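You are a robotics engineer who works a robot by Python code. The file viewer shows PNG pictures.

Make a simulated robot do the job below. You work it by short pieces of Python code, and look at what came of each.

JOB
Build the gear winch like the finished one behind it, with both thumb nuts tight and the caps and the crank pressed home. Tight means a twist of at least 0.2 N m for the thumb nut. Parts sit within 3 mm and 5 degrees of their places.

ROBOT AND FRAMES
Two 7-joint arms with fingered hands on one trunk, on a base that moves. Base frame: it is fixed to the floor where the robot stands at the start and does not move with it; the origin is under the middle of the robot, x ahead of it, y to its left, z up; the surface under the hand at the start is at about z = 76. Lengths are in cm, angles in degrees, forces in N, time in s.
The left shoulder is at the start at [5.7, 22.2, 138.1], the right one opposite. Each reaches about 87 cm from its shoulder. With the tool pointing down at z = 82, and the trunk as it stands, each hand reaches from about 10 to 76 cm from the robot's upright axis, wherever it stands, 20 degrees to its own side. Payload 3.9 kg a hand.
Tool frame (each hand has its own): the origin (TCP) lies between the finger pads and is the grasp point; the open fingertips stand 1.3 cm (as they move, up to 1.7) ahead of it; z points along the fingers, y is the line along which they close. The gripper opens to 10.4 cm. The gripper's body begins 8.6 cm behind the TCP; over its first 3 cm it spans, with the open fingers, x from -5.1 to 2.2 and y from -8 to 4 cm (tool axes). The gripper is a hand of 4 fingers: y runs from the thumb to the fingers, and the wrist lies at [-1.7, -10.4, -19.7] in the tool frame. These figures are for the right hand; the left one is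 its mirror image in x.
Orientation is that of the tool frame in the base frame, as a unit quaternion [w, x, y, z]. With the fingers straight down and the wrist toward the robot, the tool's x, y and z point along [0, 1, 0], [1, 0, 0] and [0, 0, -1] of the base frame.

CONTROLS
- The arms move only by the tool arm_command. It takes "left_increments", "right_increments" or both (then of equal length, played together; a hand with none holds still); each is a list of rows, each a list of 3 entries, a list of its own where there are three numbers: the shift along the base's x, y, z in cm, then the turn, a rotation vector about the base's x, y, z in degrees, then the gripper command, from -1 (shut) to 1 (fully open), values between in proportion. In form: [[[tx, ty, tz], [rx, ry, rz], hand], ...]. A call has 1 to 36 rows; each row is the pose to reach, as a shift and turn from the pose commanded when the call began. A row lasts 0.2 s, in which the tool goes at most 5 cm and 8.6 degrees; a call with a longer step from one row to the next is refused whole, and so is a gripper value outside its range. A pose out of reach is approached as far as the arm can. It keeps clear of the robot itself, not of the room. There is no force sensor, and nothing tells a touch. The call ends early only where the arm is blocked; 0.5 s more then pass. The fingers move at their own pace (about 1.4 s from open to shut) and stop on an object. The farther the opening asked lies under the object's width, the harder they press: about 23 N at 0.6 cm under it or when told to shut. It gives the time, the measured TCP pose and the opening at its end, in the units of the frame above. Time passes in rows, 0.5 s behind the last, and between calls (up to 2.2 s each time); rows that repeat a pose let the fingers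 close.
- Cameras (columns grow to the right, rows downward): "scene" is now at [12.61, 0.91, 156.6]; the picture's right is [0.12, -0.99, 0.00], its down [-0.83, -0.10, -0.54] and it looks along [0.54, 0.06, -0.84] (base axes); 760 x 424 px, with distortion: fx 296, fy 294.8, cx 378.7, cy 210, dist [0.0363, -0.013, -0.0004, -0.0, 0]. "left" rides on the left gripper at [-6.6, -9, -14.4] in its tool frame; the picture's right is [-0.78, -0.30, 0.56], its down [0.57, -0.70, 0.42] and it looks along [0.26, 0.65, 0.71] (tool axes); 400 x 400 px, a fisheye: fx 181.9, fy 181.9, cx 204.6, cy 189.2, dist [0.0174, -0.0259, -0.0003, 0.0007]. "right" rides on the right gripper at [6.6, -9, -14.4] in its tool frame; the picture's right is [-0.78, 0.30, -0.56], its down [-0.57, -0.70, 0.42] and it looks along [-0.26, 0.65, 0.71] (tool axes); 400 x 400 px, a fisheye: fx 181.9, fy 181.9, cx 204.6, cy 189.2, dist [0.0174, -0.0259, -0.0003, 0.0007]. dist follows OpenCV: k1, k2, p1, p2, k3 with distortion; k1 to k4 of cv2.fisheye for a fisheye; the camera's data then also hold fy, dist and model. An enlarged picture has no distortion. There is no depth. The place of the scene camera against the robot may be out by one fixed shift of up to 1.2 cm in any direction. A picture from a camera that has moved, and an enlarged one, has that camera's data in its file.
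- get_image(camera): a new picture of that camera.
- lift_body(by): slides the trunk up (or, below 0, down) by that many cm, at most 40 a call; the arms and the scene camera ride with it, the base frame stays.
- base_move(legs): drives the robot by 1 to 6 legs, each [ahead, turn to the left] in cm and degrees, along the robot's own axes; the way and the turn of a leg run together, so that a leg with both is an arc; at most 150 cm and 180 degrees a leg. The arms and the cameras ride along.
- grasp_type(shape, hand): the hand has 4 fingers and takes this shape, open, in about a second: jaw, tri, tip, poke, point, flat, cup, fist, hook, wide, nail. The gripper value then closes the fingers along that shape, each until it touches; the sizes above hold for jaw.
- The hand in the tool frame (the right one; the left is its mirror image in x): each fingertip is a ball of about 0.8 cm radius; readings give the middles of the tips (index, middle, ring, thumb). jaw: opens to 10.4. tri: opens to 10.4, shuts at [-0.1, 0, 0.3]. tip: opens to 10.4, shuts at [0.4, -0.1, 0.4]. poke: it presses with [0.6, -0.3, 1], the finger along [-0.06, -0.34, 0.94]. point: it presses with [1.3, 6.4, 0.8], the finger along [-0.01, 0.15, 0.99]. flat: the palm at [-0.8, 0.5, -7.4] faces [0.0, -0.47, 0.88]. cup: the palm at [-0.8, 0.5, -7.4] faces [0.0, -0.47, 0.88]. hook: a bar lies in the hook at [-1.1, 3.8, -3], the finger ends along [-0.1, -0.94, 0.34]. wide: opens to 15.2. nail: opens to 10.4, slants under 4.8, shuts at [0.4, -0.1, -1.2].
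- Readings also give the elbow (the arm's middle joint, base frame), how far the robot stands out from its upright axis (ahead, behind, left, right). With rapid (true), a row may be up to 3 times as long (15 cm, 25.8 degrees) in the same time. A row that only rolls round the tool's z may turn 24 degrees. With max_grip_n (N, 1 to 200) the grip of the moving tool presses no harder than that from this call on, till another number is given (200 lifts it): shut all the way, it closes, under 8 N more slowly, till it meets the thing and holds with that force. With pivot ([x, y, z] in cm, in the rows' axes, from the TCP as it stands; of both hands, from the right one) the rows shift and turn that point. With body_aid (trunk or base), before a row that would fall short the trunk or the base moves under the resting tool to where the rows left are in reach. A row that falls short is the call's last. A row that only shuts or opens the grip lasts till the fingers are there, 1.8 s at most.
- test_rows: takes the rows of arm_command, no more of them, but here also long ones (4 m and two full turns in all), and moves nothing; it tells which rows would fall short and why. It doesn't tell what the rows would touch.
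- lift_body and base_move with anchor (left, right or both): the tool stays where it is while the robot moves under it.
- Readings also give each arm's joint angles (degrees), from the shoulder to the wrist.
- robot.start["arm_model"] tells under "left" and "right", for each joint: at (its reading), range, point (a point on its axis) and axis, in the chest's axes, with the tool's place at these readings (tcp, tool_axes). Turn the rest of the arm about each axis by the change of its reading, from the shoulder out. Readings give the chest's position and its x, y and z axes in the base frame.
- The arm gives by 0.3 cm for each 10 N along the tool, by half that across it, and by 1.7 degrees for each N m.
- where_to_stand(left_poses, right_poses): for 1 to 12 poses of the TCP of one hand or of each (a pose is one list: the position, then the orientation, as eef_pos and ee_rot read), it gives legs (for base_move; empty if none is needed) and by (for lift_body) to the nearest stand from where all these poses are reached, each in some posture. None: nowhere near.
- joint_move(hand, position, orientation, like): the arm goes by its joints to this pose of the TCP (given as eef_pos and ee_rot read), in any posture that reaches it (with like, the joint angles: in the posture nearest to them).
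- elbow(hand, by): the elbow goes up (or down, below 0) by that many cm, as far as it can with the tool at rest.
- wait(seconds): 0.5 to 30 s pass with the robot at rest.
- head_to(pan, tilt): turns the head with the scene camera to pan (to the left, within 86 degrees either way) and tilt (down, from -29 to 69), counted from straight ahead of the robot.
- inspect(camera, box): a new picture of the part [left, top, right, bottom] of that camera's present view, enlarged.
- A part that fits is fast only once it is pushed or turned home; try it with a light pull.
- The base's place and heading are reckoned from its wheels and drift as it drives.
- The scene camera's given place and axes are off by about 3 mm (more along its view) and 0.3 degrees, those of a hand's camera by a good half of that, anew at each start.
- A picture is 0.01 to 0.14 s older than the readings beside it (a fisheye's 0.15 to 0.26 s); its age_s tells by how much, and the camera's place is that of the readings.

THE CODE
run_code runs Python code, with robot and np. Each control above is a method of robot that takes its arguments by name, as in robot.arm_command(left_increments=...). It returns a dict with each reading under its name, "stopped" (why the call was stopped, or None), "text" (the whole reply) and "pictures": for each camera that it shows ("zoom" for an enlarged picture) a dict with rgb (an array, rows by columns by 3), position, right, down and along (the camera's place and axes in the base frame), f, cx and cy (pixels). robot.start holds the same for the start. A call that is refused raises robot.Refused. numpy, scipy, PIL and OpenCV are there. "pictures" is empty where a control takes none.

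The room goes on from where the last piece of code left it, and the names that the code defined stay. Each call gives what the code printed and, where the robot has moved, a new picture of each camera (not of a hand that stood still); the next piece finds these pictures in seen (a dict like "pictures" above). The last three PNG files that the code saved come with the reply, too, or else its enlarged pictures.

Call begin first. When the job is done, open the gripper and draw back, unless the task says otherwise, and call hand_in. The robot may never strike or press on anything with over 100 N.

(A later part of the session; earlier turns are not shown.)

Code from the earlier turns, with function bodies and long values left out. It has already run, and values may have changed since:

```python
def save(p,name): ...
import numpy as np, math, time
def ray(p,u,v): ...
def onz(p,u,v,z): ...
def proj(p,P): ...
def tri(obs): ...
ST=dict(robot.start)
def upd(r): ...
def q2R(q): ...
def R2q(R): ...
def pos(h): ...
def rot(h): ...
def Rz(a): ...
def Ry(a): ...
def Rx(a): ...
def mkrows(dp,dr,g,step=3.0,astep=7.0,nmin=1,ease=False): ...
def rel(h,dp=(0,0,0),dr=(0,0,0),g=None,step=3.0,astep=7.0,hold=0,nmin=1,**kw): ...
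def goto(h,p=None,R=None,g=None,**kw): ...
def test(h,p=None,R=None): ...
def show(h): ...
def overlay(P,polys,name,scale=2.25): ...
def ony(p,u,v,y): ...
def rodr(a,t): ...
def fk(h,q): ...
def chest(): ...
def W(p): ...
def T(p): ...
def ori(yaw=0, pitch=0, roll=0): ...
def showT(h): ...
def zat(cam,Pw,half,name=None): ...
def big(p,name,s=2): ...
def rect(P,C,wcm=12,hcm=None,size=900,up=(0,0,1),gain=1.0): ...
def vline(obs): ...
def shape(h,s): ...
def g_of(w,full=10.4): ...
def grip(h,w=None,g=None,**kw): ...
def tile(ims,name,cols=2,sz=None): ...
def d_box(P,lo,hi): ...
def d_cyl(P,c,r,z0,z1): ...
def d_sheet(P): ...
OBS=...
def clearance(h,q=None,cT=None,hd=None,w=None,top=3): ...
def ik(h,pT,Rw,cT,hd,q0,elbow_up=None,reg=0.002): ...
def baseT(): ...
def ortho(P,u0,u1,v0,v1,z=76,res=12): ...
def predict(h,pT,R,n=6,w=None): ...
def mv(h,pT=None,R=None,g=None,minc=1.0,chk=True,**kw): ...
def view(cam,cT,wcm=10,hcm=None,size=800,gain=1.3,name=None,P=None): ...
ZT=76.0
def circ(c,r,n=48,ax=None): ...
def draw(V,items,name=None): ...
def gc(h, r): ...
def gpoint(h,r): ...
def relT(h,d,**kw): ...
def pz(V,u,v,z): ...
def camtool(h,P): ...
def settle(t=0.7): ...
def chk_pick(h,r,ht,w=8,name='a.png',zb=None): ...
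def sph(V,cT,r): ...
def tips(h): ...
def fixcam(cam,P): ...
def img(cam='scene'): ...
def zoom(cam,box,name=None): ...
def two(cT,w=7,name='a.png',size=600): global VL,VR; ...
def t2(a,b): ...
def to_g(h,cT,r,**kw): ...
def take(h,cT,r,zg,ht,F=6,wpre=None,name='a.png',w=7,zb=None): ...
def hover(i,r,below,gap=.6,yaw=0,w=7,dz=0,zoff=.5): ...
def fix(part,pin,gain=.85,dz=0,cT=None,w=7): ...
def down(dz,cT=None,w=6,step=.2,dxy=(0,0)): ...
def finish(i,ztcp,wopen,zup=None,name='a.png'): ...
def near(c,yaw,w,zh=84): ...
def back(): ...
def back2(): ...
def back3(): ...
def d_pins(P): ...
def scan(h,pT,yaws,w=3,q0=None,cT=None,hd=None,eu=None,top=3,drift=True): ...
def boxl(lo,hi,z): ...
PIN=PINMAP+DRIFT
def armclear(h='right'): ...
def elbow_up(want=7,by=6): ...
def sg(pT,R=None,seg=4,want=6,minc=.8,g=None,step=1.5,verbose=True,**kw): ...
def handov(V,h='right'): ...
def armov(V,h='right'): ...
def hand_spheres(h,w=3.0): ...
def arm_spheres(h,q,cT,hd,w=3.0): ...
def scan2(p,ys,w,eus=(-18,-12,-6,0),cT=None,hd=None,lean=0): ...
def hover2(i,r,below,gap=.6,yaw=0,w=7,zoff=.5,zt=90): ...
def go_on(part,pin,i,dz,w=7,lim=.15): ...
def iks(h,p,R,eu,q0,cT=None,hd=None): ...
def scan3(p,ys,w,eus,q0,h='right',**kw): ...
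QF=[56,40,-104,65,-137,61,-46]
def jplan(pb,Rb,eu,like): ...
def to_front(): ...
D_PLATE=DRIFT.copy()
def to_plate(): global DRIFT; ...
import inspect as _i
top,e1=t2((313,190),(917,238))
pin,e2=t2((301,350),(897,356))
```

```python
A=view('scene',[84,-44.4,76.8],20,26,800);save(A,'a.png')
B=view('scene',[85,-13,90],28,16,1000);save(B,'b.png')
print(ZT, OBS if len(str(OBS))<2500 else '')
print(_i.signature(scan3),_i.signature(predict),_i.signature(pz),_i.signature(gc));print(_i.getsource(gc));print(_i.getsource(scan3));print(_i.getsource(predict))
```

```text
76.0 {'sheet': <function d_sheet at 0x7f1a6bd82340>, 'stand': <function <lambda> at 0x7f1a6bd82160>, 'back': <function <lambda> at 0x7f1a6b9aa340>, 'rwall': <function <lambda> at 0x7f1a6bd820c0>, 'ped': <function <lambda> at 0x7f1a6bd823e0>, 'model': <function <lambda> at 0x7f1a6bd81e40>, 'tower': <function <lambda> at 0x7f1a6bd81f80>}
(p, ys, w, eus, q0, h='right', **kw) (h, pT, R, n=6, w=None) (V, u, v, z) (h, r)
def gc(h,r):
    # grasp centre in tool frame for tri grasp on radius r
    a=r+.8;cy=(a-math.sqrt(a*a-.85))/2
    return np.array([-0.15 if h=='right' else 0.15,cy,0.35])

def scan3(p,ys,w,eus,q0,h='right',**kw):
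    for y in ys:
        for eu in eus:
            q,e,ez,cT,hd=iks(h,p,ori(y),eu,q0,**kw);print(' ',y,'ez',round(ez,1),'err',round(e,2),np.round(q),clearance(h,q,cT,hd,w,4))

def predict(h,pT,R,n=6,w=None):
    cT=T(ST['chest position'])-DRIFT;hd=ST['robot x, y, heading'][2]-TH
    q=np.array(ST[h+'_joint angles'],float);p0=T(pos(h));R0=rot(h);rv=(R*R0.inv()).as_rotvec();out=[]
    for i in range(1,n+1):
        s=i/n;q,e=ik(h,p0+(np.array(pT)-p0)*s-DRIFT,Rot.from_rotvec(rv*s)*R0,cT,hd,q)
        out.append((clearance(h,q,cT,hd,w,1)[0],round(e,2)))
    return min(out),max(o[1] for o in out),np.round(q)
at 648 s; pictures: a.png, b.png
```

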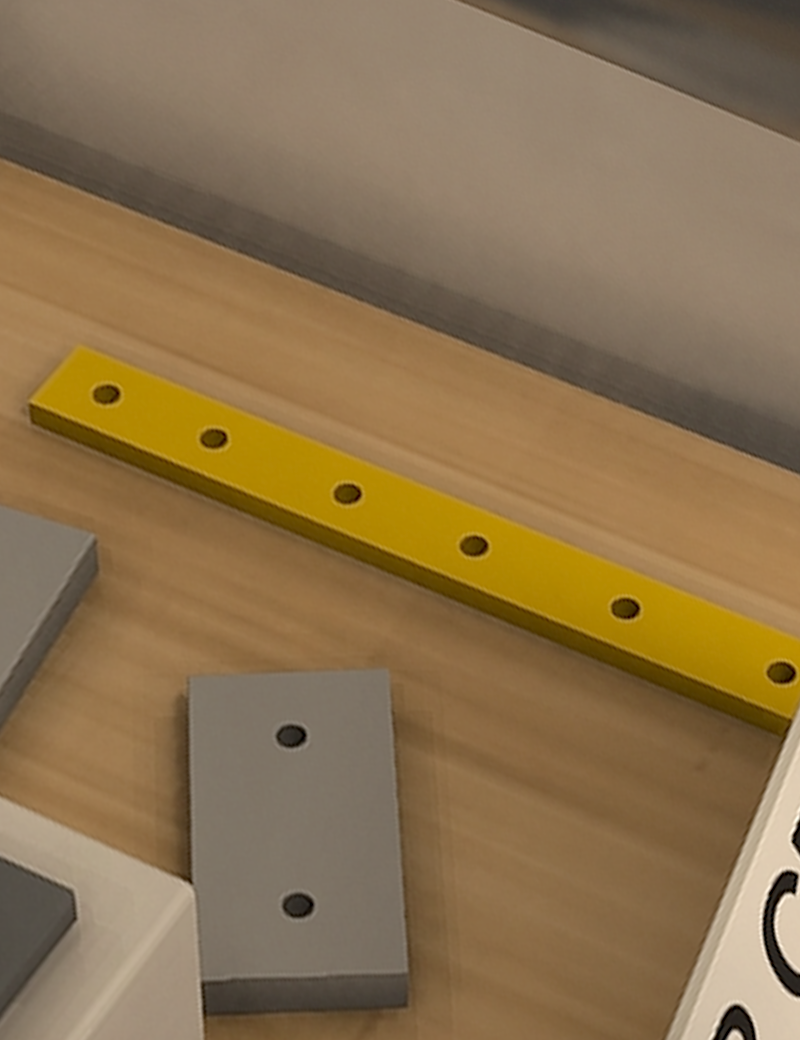

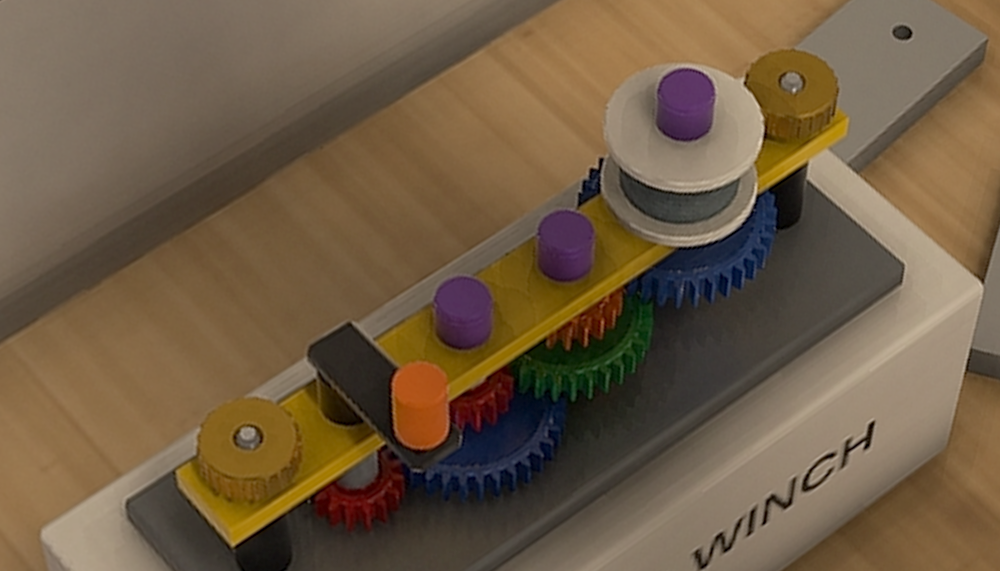

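```python
hp=[(106,394),(214,438),(347,494),(474,545),(625,608),(781,672)]
HB=np.array([pz(A,u,v,76.8) for u,v in hp]);print(HB);print(np.linalg.norm(np.diff(HB,axis=0),axis=1))
d=HB[0]-HB[-1];print(np.degrees(np.arctan2(d[1],d[0])))
print('blocks',[pz(A,u,v,77) for u,v in [(189,678),(388,670),(407,973),(205,980),(96,537),(0,665)]])
print('ends',[pz(A,u,v,76.8) for u,v in [(79,346),(30,402)]])
print(np.linalg.norm(np.diff(PIN[:,:2],axis=0),axis=1))
for w in(3.5,):
    scan3([84,-43.5,77],[-80,-90,-100],w,[118,124,130],QF)
```

```text
[[ 92.75 -44.45  76.8 ]
 [ 89.51 -44.5   76.8 ]
 [ 85.58 -44.5   76.8 ]
 [ 81.96 -44.58  76.8 ]
 [ 77.73 -44.59  76.8 ]
 [ 73.5  -44.65  76.8 ]]
[3.24 3.93 3.62 4.23 4.23]
0.5890664615973231
blocks [array([ 85.69, -37.19,  77.  ]), array([ 81.67, -39.81,  77.  ]), array([ 76.76, -32.2 ,  77.  ]), array([ 80.61, -29.75,  77.  ]), array([ 90.14, -39.96,  77.  ]), array([ 89.86, -35.26,  77.  ])]
ends [array([ 94.31, -45.58,  76.8 ]), array([ 94.28, -43.23,  76.8 ])]
[3.21 3.94 3.62 4.22 4.28]
  -80 ez 118.0 err 0.0 [  19.   60.  -39.   55. -148.   54.  -86.] [(1.2, 'sheet', 'fore'), (4.5, 'rwall', 'hand6'), (6.5, 'model', 'hand21'), (7.3, 'ped', 'hand19')]
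  -80 ez 124.0 err 0.0 [  46.   65.  -95.   51. -121.   42.  -71.] [(4.5, 'rwall', 'hand6'), (6.1, 'sheet', 'fore'), (6.5, 'model', 'hand21'), (7.3, 'ped', 'hand19')]
  -80 ez 126.6 err 0.01 [  66.   54. -145.   49.  -89.   27.  -65.] [(4.5, 'rwall', 'hand6'), (6.5, 'model', 'hand21'), (7.3, 'ped', 'hand19'), (9.6, 'sheet', 'fore')]
  -90 ez 118.0 err 0.0 [  24.   58.  -43.   50. -146.   59.  -79.] [(2.1, 'sheet', 'fore'), (4.6, 'rwall', 'hand6'), (5.7, 'model', 'hand21'), (8.1, 'ped', 'hand19')]
  -90 ez 124.0 err 0.0 [  51.   61. -106.   46. -109.   44.  -67.] [(4.6, 'rwall', 'hand6'), (5.7, 'model', 'hand21'), (7.6, 'sheet', 'fore'), (8.1, 'ped', 'hand19')]
  -90 ez 125.8 err 0.01 [  65.   53. -145.   45.  -79.   32.  -66.] [(4.7, 'rwall', 'hand6'), (5.7, 'model', 'hand21'), (8.1, 'ped', 'hand19'), (9.5, 'stand', 'hand11')]
  -100 ez 118.0 err 0.0 [  28.   56.  -47.   44. -142.   64.  -73.] [(3.0, 'sheet', 'fore'), (4.5, 'rwall', 'hand5'), (5.4, 'model', 'hand21'), (8.1, 'ped', 'hand17')]
  -100 ez 124.0 err 0.0 [  58.   55. -126.   40.  -86.   44.  -64.] [(4.5, 'rwall', 'hand5'), (5.4, 'model', 'hand21'), (8.1, 'ped', 'hand17'), (9.3, 'back', 'hand19')]
  -100 ez 124.7 err 0.02 [  63.   51. -145.   40.  -69.   39.  -66.] [(4.5, 'rwall', 'hand5'), (5.4, 'model', 'hand21'), (8.1, 'ped', 'hand17'), (9.3, 'back', 'hand19')]
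at 648 s; pictures: none, as the robot has not moved
```

```python
sg([88,4,101],ori(-30),seg=7,step=3,verbose=False);sg([87,-12,104],ori(-60),seg=7,step=3)
sg([86,-30,103],ori(-80),seg=6,step=3);showT('right')
DRIFT=np.array([0,1.1,0]) if len(D_PLATE)==3 else np.array([0,1.1])
sg([84.3,-43.4,98],ori(-90),seg=5,step=2.5);showT('right')
grip('right',4.0)
sg([84.3,-43.4,84],ori(-90),seg=5,step=2);settle();showT('right');print(ST['right_fingertips'])
VB=view('right',[84,-43.4,76.8],26,26,1000,name='a.png')
```

```text
arm-sheet [22.3, 23.3, 24.2] [(9.1, 'model', 'hand1'), (12.9, 'back', 'hand5'), (17.1, 'ped', 'hand1')]
arm-sheet [23.9, 23.6, 23.4, 23.2] [(10.4, 'back', 'hand19'), (10.6, 'model', 'hand2'), (12.5, 'rwall', 'elbow')]
right T [ 86.   -29.95 102.94] ypr [-79.88   0.07  -0.25] open 2.11 J [78.8, 91.7, -97.1, 100.8, -117.0, 77.7, -66.7] elbowT [ 55.7  -32.3  139.62] chestT [ 36.44  15.72 132.18]
arm-sheet [21.4, 19.8, 18.0] [(4.3, 'rwall', 'hand6'), (10.4, 'back', 'hand19'), (13.1, 'sheet', 'hand11')]
right T [ 84.47 -43.38  97.96] ypr [-90.04  -0.02  -0.23] open 2.11 J [71.9, 91.8, -102.2, 80.9, -112.0, 64.2, -72.9] elbowT [ 54.87 -33.18 137.85] chestT [ 36.43  15.66 132.03]
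arm-sheet [15.0, 12.9, 11.3] [(3.6, 'rwall', 'hand6'), (10.8, 'back', 'hand19'), (11.0, 'model', 'hand21')]
right T [ 84.22 -43.59  84.15] ypr [-89.93  -0.1    0.12] open 3.6 J [57.6, 73.9, -103.1, 63.0, -113.4, 51.6, -65.4] elbowT [ 60.01 -30.95 129.59] chestT [ 36.43  15.66 132.03]
[[0.91, 2.75, 0.43], [-1.1, 2.81, 0.38], [-2.99, -0.67, -5.32], [0.0, -2.8, 0.28]]
at 669 s; pictures: scene, right, a.png
```

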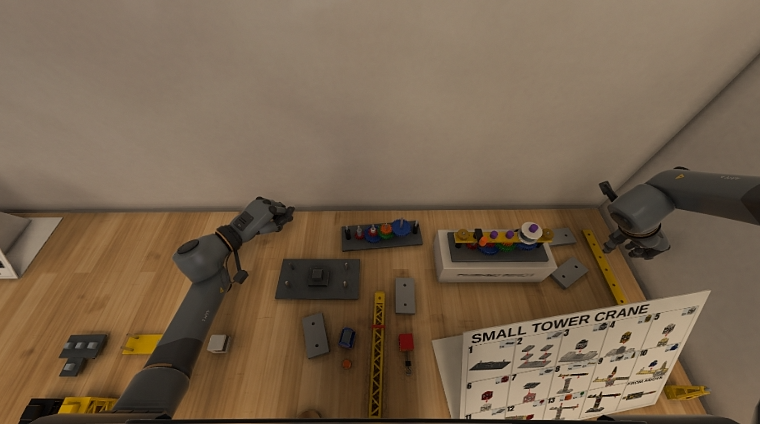

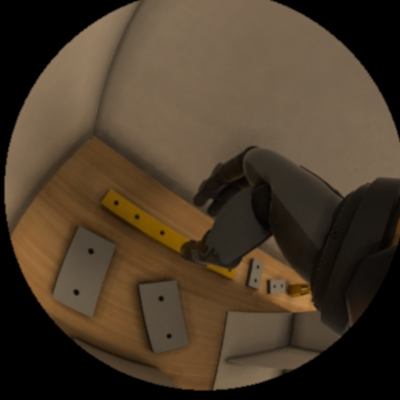

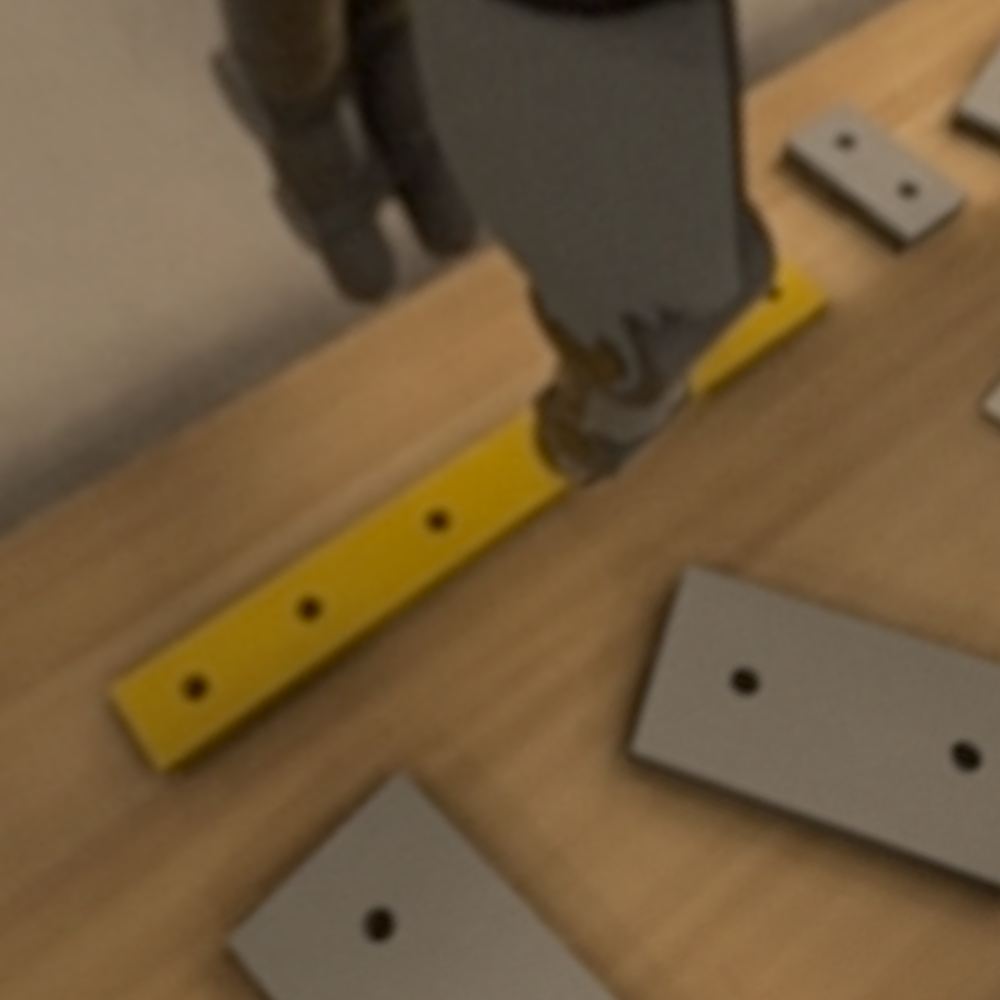

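```python
for z in (76.7,76.8,76.9):
    Hh=np.array([pz(VB,u,v,z) for u,v in [(196,687),(310,607),(438,520),(772,292)]]);print(Hh,np.linalg.norm(np.diff(Hh,axis=0),axis=1))
print([pz(VB,u,v,76.8) for u,v in [(111,690),(162,767),(825,300)]])
print([pz(VB,u,v,77) for u,v in [(692,566),(632,747),(403,772)]])
```

```text
[[ 92.73 -43.81  76.7 ]
 [ 89.5  -43.89  76.7 ]
 [ 85.59 -43.92  76.7 ]
 [ 73.49 -44.05  76.7 ]] [ 3.23  3.9  12.11]
[[ 92.72 -43.77  76.8 ]
 [ 89.5  -43.85  76.8 ]
 [ 85.62 -43.88  76.8 ]
 [ 73.57 -44.01  76.8 ]] [ 3.22  3.88 12.05]
[[ 92.71 -43.73  76.9 ]
 [ 89.51 -43.81  76.9 ]
 [ 85.64 -43.84  76.9 ]
 [ 73.64 -43.97  76.9 ]] [ 3.2   3.87 12.  ]
[array([ 94.35, -44.91,  76.8 ]), array([ 94.24, -42.6 ,  76.8 ]), array([ 72.54, -42.87,  76.8 ])]
[array([ 81.35, -38.96,  77.  ]), array([ 85.45, -36.47,  77.  ]), array([ 89.93, -39.16,  77.  ])]
at 669 s; pictures: none, as the robot has not moved
```

```python
sg([84.25,-43.92,80.5],ori(-89.3),seg=5,step=1.0);settle()
mv('right',[84.25,-43.92,78.3],ori(-89.3),step=.7);settle();showT('right')
VB=view('right',[86,-43.9,76.8],14,14,900)
tp=[T(pos('right')+rot('right').apply(t)) for t in ST['right_fingertips']];print(np.array(tp))
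draw(VB,[([t[0],t[1],76.8],(0,255,0)) for t in (tp[0],tp[1],tp[3])]+[([92.73,-43.8,76.75],(255,0,0)),([89.5,-43.87,76.75],(255,0,0)),([85.6,-43.9,76.75],(255,0,0))],'a.png')
```

```text
arm-sheet [9.0] [(3.2, 'rwall', 'hand6'), (8.6, 'model', 'hand21'), (9.0, 'sheet', 'fore')]
right T [ 84.36 -43.88  78.21] ypr [-89.13  -0.11   0.01] open 3.6 J [51.0, 63.6, -101.9, 48.9, -111.8, 46.1, -67.7] elbowT [ 61.58 -29.07 124.8 ] chestT [ 36.43  15.67 132.03]
[[ 85.31 -46.61  77.77]
 [ 83.31 -46.71  77.82]
 [ 81.36 -43.27  83.53]
 [ 84.32 -41.08  77.94]]
at 673 s; pictures: scene, right, a.png
```

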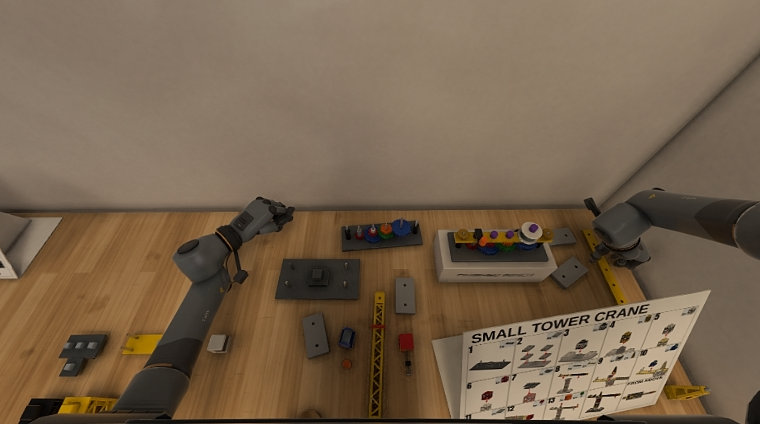

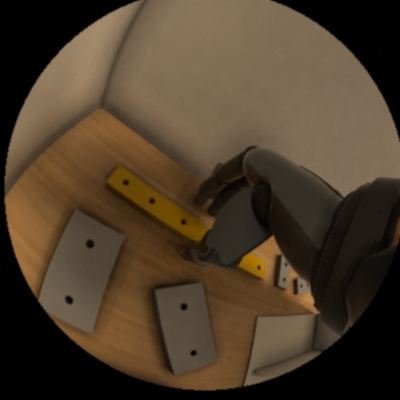

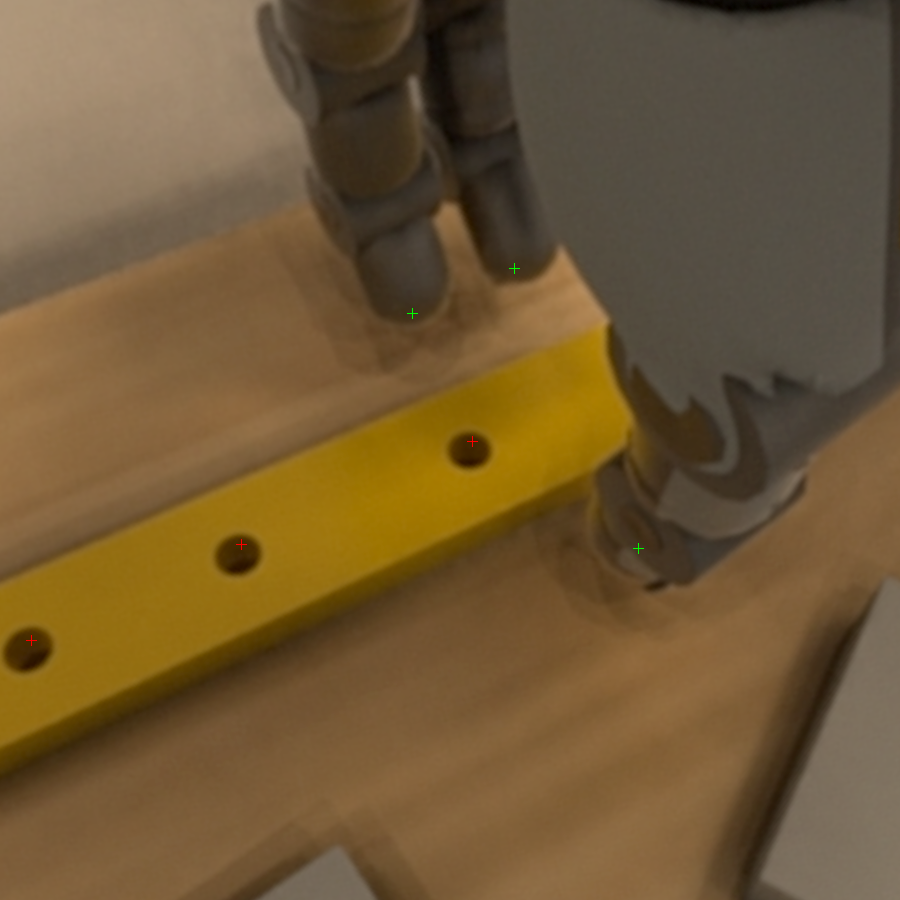

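```python
grip('right',3.2)
relT('right',[-.05,.08,-1.0],step=.3);settle();showT('right')
tp=[T(pos('right')+rot('right').apply(t)) for t in ST['right_fingertips']];print(np.array(tp))
grip('right',g=-1,max_grip_n=12);settle();print(ST['right_opening'],ST['right_fingertips']);showT('right')
V1=view('right',[86,-43.9,76.8],14,14,600)
relT('right',[0,0,2.4],step=.5);settle();print(ST['right_opening'],ST['right_fingertips']);showT('right')
V2=view('right',[86,-43.9,79.2],14,14,600);tile([V1,V2],'a.png')
view('scene',[84,-44.4,78],26,16,900,name='b.png');
```

```text
right T [ 84.19 -43.61  77.4 ] ypr [-89.02  -0.11   0.01] open 3.19 J [50.0, 62.0, -101.7, 46.8, -111.5, 45.3, -68.0] elbowT [ 61.88 -28.28 123.95] chestT [ 36.4   15.68 132.03]
[[ 85.13 -45.95  77.02]
 [ 83.18 -46.04  77.  ]
 [ 81.18 -43.    82.72]
 [ 84.06 -41.09  77.05]]
1.9 [[0.8, 1.66, 0.47], [-1.08, 1.63, 0.41], [-2.92, -0.78, -5.85], [-0.01, -1.77, 0.33]]
right T [ 84.21 -43.57  77.41] ypr [-89.02  -0.11   0.01] open 1.9 J [50.0, 62.0, -101.7, 46.8, -111.5, 45.4, -68.0] elbowT [ 62.16 -28.16 123.84] chestT [ 36.4   15.69 132.03]
1.36 [[0.76, 1.36, 0.28], [-1.05, 1.41, 0.36], [-3.0, -0.56, -6.47], [0.0, -1.27, 0.22]]
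right T [ 84.31 -43.64  79.47] ypr [-89.13  -0.12  -0.1 ] open 1.36 J [54.2, 66.3, -105.2, 53.1, -111.0, 46.7, -66.4] elbowT [ 61.93 -29.48 126.17] chestT [ 36.47  15.73 131.89]
at 679 s; pictures: scene, right, a.png, b.png
```

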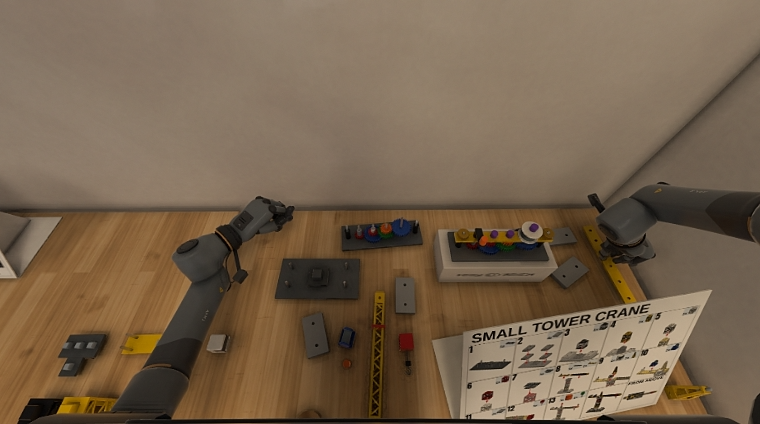

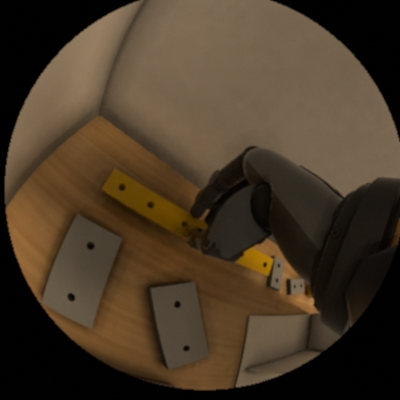

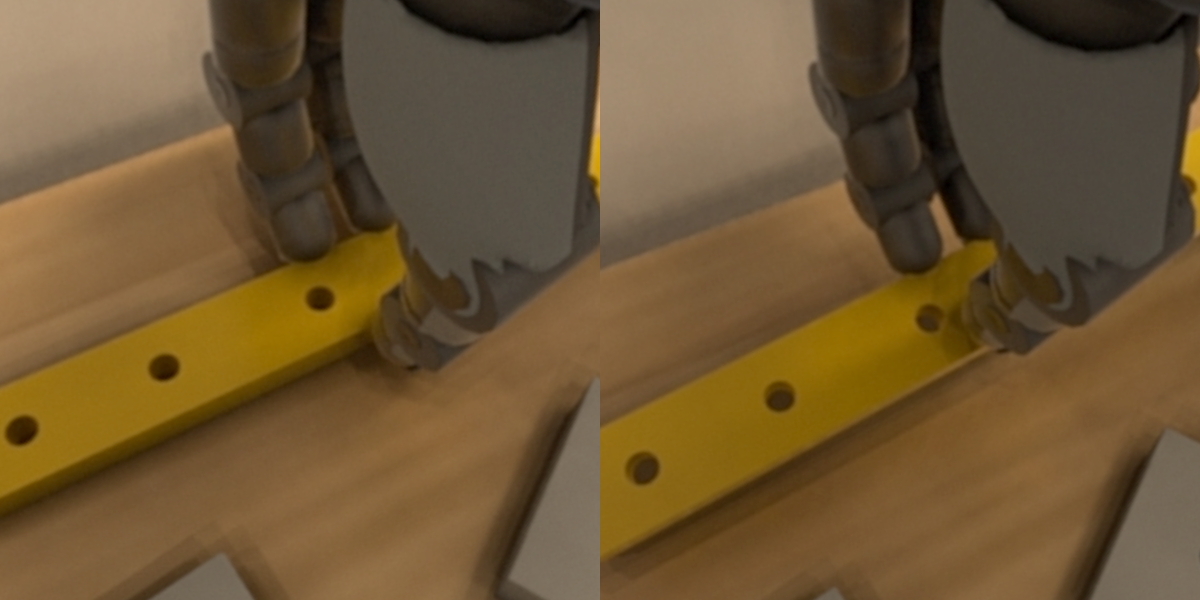

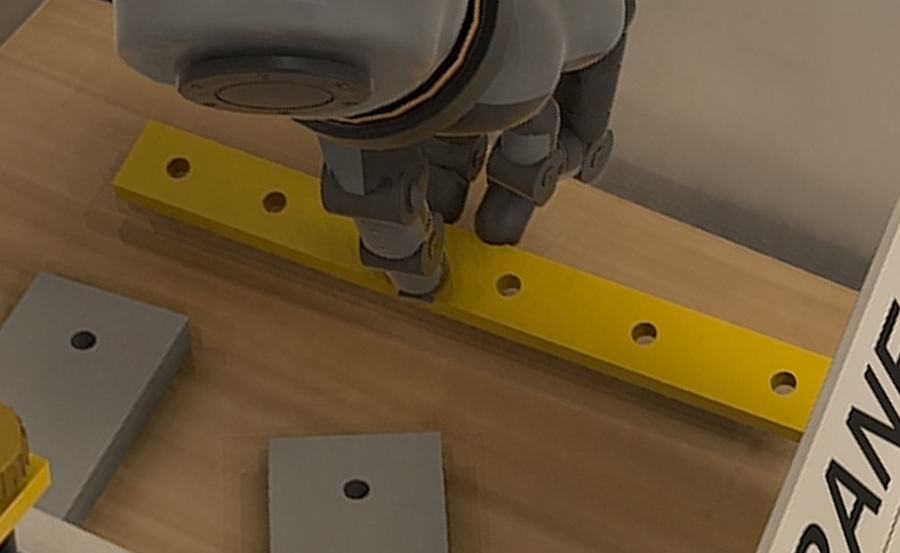

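```python
relT('right',[0,0,-1.55],step=.3);settle();print(ST['right_opening'],ST['right_fingertips']);showT('right')
V1=view('right',[86,-43.9,77],14,14,600)
grip('right',3.2);settle();showT('right')
V2=view('right',[86,-43.9,76.8],14,14,600);tile([V1,V2],'a.png')
```

```text
1.32 [[0.76, 1.36, 0.28], [-1.09, 1.27, 0.27], [-3.0, -0.56, -6.47], [0.0, -1.27, 0.22]]
right T [ 84.24 -43.69  78.06] ypr [-89.13  -0.12  -0.1 ] open 1.32 J [52.4, 63.5, -104.8, 49.3, -110.5, 45.5, -66.9] elbowT [ 61.84 -28.62 124.81] chestT [ 36.46  15.74 131.89]
right T [ 84.25 -43.69  78.04] ypr [-89.13  -0.12  -0.1 ] open 3.19 J [52.3, 63.4, -104.7, 49.2, -110.4, 45.4, -67.0] elbowT [ 61.84 -28.62 124.81] chestT [ 36.46  15.74 131.89]
at 683 s; pictures: scene, right, a.png
```

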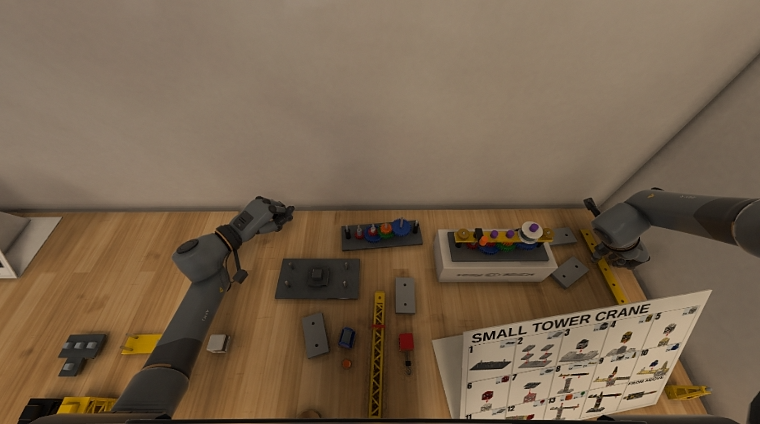

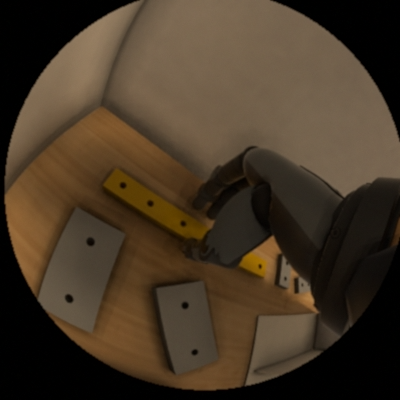

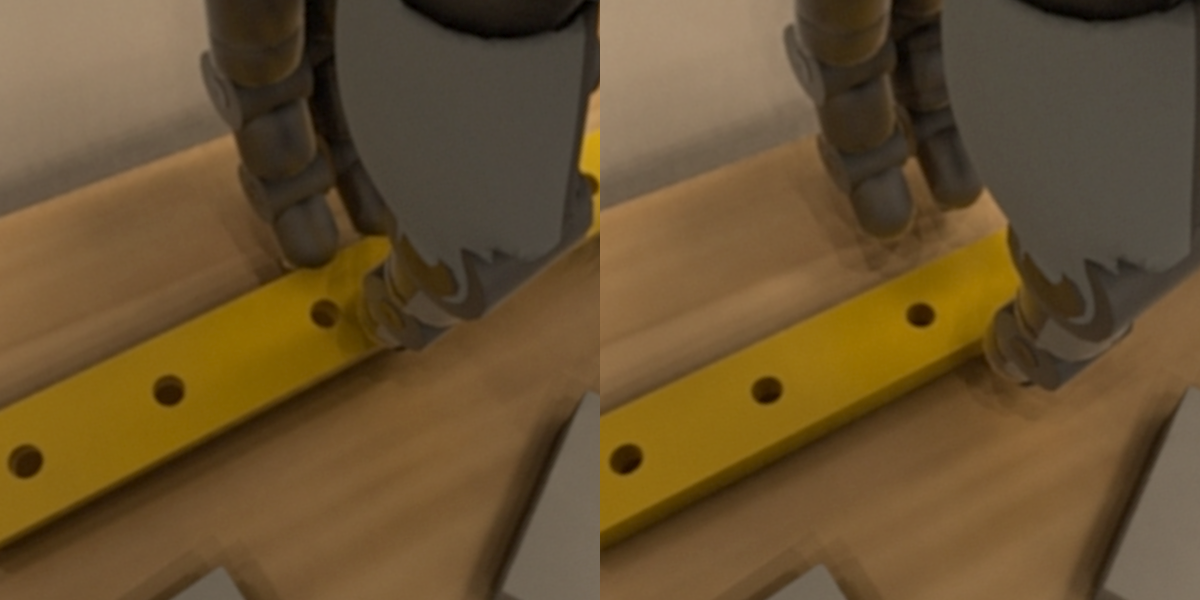

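```python
Hh=np.array([pz(V2,u,v,76.7) for u,v in [(25,459),(166,389),(320,315)]]);print(Hh,np.linalg.norm(np.diff(Hh,axis=0),axis=1))
def tips(h='right'): return np.array([T(pos(h)+rot(h).apply(t)) for t in ST[h+'_fingertips']])
vb=Hh[2,1]-0.02
p=T(pos('right'));relT('right',[0,vb-p[1],-.6],step=.3);settle();print(T(pos('right')),tips()[:,2])
for k in range(4):
    relT('right',[0,0,-.12],nmin=2);settle(.5);print(T(pos('right')),tips()[:,2],ST['right_fingertips'][0],ST['right_fingertips'][3])
view('right',[85,-43.7,76.8],9,9,800,name='a.png');
```

```text
[[ 92.85 -43.    76.7 ]
 [ 89.64 -43.19  76.7 ]
 [ 85.74 -43.36  76.7 ]] [3.22 3.9 ]
[ 84.34 -43.36  77.46] [77.07 77.03 82.89 77.3 ]
[ 84.28 -43.42  77.32] [76.94 76.89 82.74 77.15] [0.94, 2.42, 0.38] [0.0, -2.47, 0.17]
[ 84.23 -43.43  77.35] [76.97 76.92 82.76 77.18] [0.94, 2.42, 0.38] [0.0, -2.47, 0.17]
[ 84.23 -43.4   77.36] [76.98 76.97 82.78 77.06] [0.94, 2.42, 0.38] [-0.07, -2.44, 0.3]
[ 84.38 -43.56  77.15] [76.9  76.77 82.9  76.93] [0.94, 2.22, 0.26] [0.09, -1.6, 0.21]
at 690 s; pictures: scene, right, a.png
```

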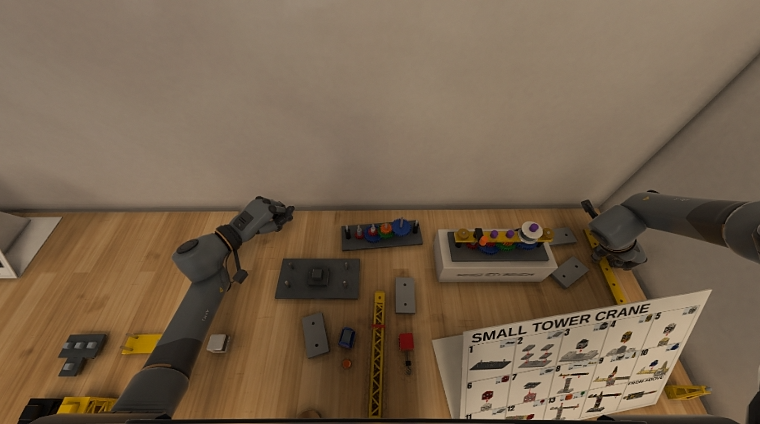

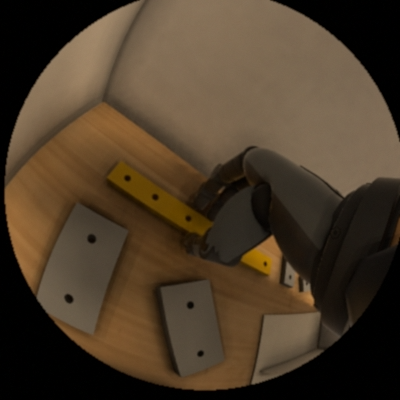

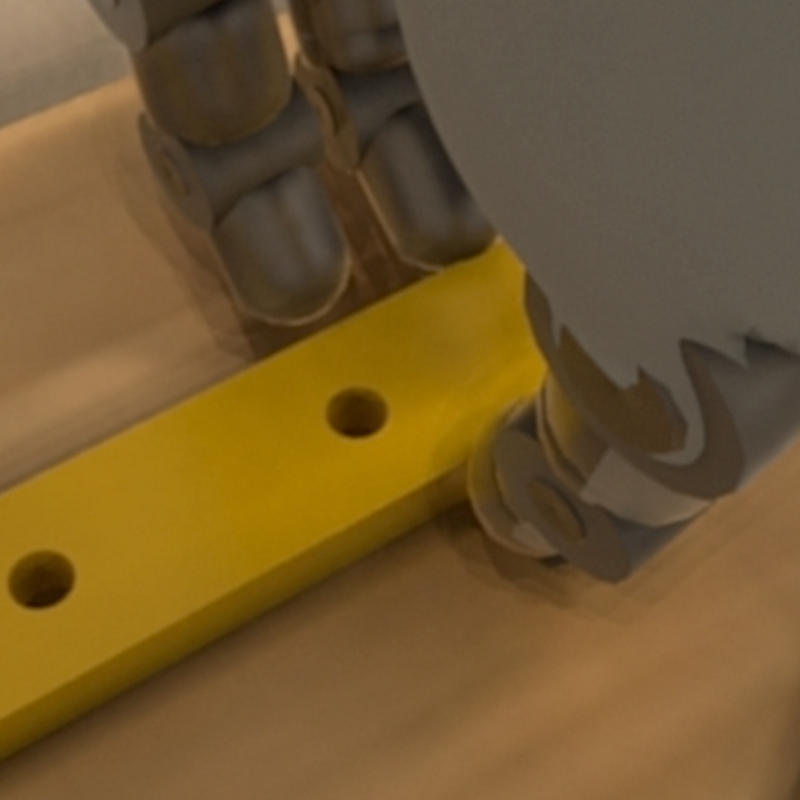

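```python
grip('right',g=-1,max_grip_n=7);settle();print(ST['right_opening'],ST['right_fingertips'],tips()[:,2]);showT('right')
V1=view('right',[86,-43.5,76.8],12,12,600)
for k in range(3):
    relT('right',[0,0,.6],step=.3);settle();print(ST['right_opening'],ST['right_fingertips'],T(pos('right')))
V2=view('right',[86,-43.5,78.5],12,12,600);tile([V1,V2],'a.png')
view('scene',[84,-44.4,78],26,16,900,name='b.png');
```

```text
2.32 [[0.82, 1.95, 0.38], [-1.08, 1.76, 0.22], [-3.0, -0.36, -6.48], [0.03, -1.82, 0.17]] [76.91 77.06 83.75 77.1 ]
right T [ 84.33 -43.51  77.28] ypr [-89.13   0.25   0.21] open 2.32 J [51.5, 61.7, -104.5, 47.0, -110.4, 44.9, -67.0] elbowT [ 62.25 -27.84 124.22] chestT [ 36.34  15.81 131.88]
1.87 [[0.81, 1.58, 0.29], [-1.1, 1.43, 0.37], [-3.0, -0.36, -6.48], [0.16, -1.28, 0.16]] [ 84.35 -43.48  77.7 ]
1.23 [[0.74, 1.37, 0.33], [-1.08, 1.35, 0.38], [-3.0, -0.36, -6.48], [0.05, -1.35, 0.29]] [ 84.33 -43.52  78.21]
1.14 [[0.8, 1.47, 0.36], [-1.08, 1.35, 0.38], [-3.0, -0.36, -6.48], [0.05, -1.32, 0.31]] [ 84.1  -43.45  78.76]
at 696 s; pictures: scene, right, a.png, b.png
```

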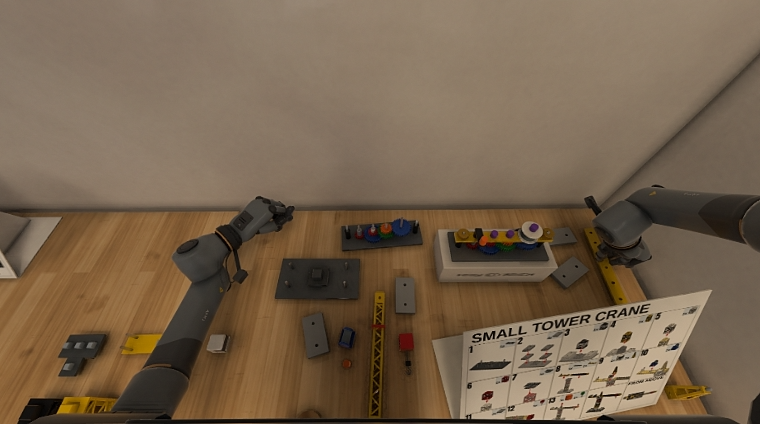

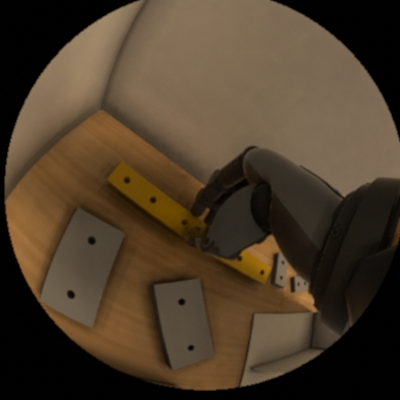

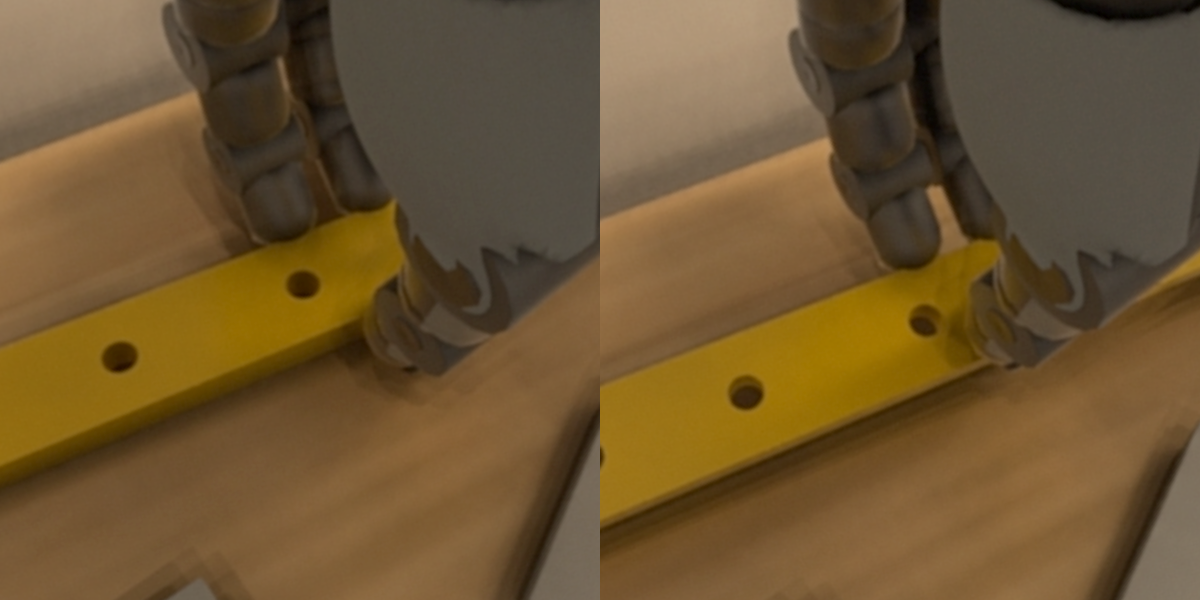

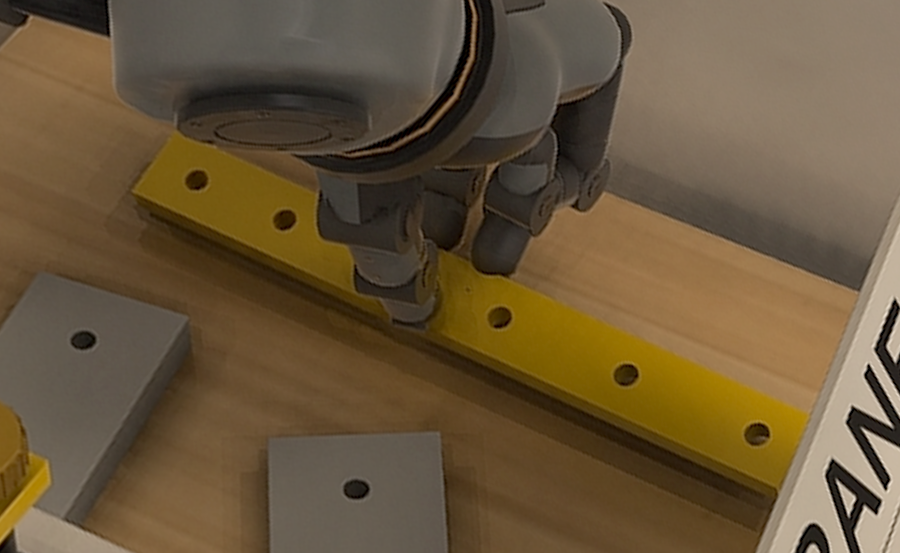

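```python
relT('right',[0,0,-.75],step=.25);settle();grip('right',3.4);settle();showT('right')
relT('right',[0,0,5],step=1);settle()
shape('right','nail');print(ST['right_opening'],ST['right_fingertips']);print(clearance('right'))
for w in (4.5,3.3,2.3):
    grip('right',w);settle(.5);print(w,ST['right_opening'],ST['right_fingertips'])
VB=view('right',[84,-43.4,76.8],24,24,900,name='a.png')
view('scene',[84.3,-43.5,84],12,12,700,name='b.png');showT('right')
```

```text
right T [ 84.34 -43.43  78.03] ypr [-89.13  -0.23   0.02] open 3.33 J [52.6, 63.6, -104.7, 49.9, -110.9, 45.8, -66.4] elbowT [ 61.79 -28.71 124.7 ] chestT [ 36.42  15.72 131.85]
9.61 [[1.25, 5.82, 0.34], [-1.1, -0.46, -4.25], [-2.96, -0.78, -5.42], [-0.05, -5.93, 0.23]]
[(0.8, 'rwall', 'hand6'), (8.9, 'ped', 'hand13'), (10.0, 'model', 'hand21')]
4.5 4.43 [[1.02, 2.9, -1.08], [-1.05, -0.4, -4.62], [-2.96, -0.78, -5.42], [0.06, -3.05, -1.33]]
3.3 3.35 [[0.84, 2.33, -1.18], [-1.08, -0.31, -4.63], [-2.96, -0.78, -5.42], [0.0, -2.51, -1.3]]
2.3 2.31 [[0.87, 1.78, -1.11], [-1.1, -0.31, -4.64], [-2.96, -0.78, -5.42], [0.03, -2.03, -1.22]]
right T [ 84.25 -43.45  82.91] ypr [-89.25  -0.11   0.01] open 2.31 J [57.9, 72.0, -105.2, 61.0, -112.6, 49.9, -65.6] elbowT [ 60.82 -30.67 129.28] chestT [ 36.42  15.72 131.85]
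at 709 s; pictures: scene, right, a.png, b.png
```

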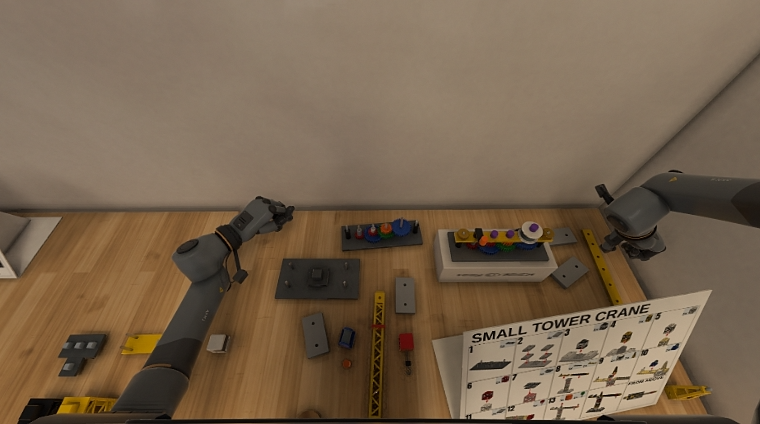

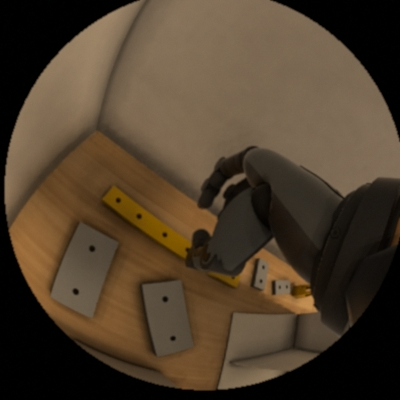

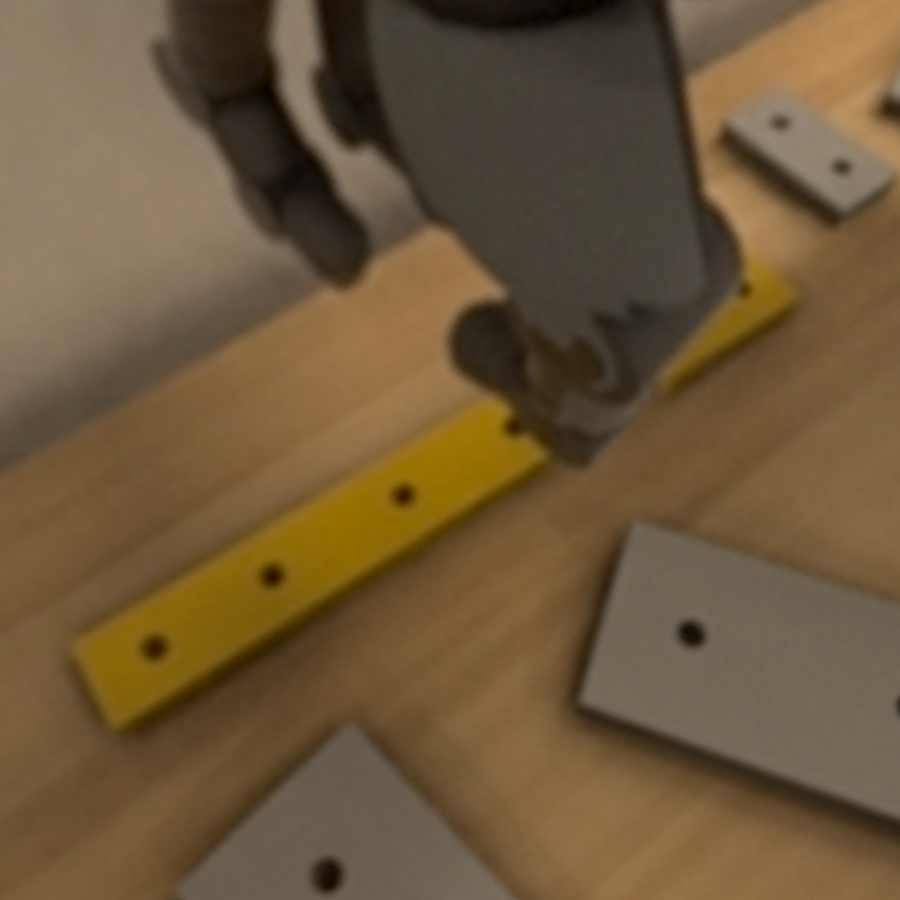

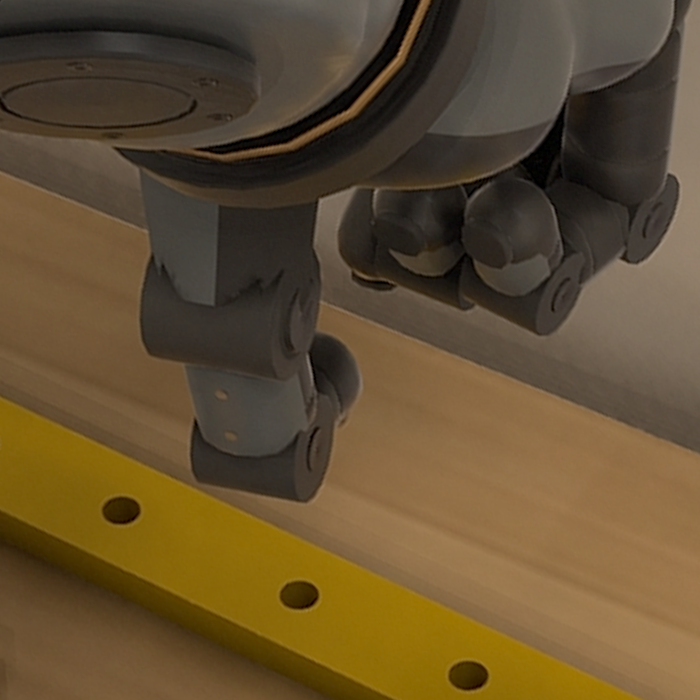

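```python
Hh=np.array([pz(VB,u,v,76.7) for u,v in [(154,647),(272,575),(403,494),(514,426),(744,289)]]);print(Hh,np.linalg.norm(np.diff(Hh,axis=0),axis=1))
d=Hh[0]-Hh[-1];by=np.degrees(np.arctan2(d[1],d[0]));ctr=(Hh[0]+Hh[-1])/2;print(by,ctr)
grip('right',3.4);settle(.5)
R=ori(-90+by-11.5)
def pinch_c(h='right'):
    t=tips(h);return (t[0]+t[3])/2
off=T(R.apply([.43,-.1,-1.22]))
mv('right',np.array([ctr[0],ctr[1],80])-off,R,step=1);settle();print(pinch_c(),clearance('right'))
relT('right',np.array([ctr[0],ctr[1],77.7])-pinch_c(),step=.6);settle();print(tips(),clearance('right'))
V1=view('right',[84,-43.3,76.8],10,10,600)
t=tips();V2=view('scene',[83.3,-44,77.5],10,10,600);tile([V1,V2],'a.png')
print(proj(V1,W([t[0][0],t[0][1],76.7])),proj(V1,W([t[3][0],t[3][1],76.7])),proj(V1,W(Hh[2])))
```

```text
[[ 92.83 -43.34  76.7 ]
 [ 89.63 -43.22  76.7 ]
 [ 85.73 -43.11  76.7 ]
 [ 82.13 -42.98  76.7 ]
 [ 73.68 -42.58  76.7 ]] [3.2  3.9  3.61 8.45]
-2.2605239470557392 [ 83.26 -42.96  76.7 ]
[ 83.47 -42.73  80.13] [(4.4, 'rwall', 'hand5'), (6.7, 'model', 'hand21'), (8.6, 'sheet', 'fore')]
[[ 82.78 -45.61  77.66]
 [ 81.45 -42.6   81.09]
 [ 79.75 -41.71  81.88]
 [ 83.11 -40.76  77.82]] [(4.1, 'rwall', 'hand5'), (5.8, 'model', 'hand21'), (7.0, 'sheet', 'fore')]
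[260.8  190.15] [448.52 365.87] [229.24 370.49]
at 714 s; pictures: scene, right, a.png
```

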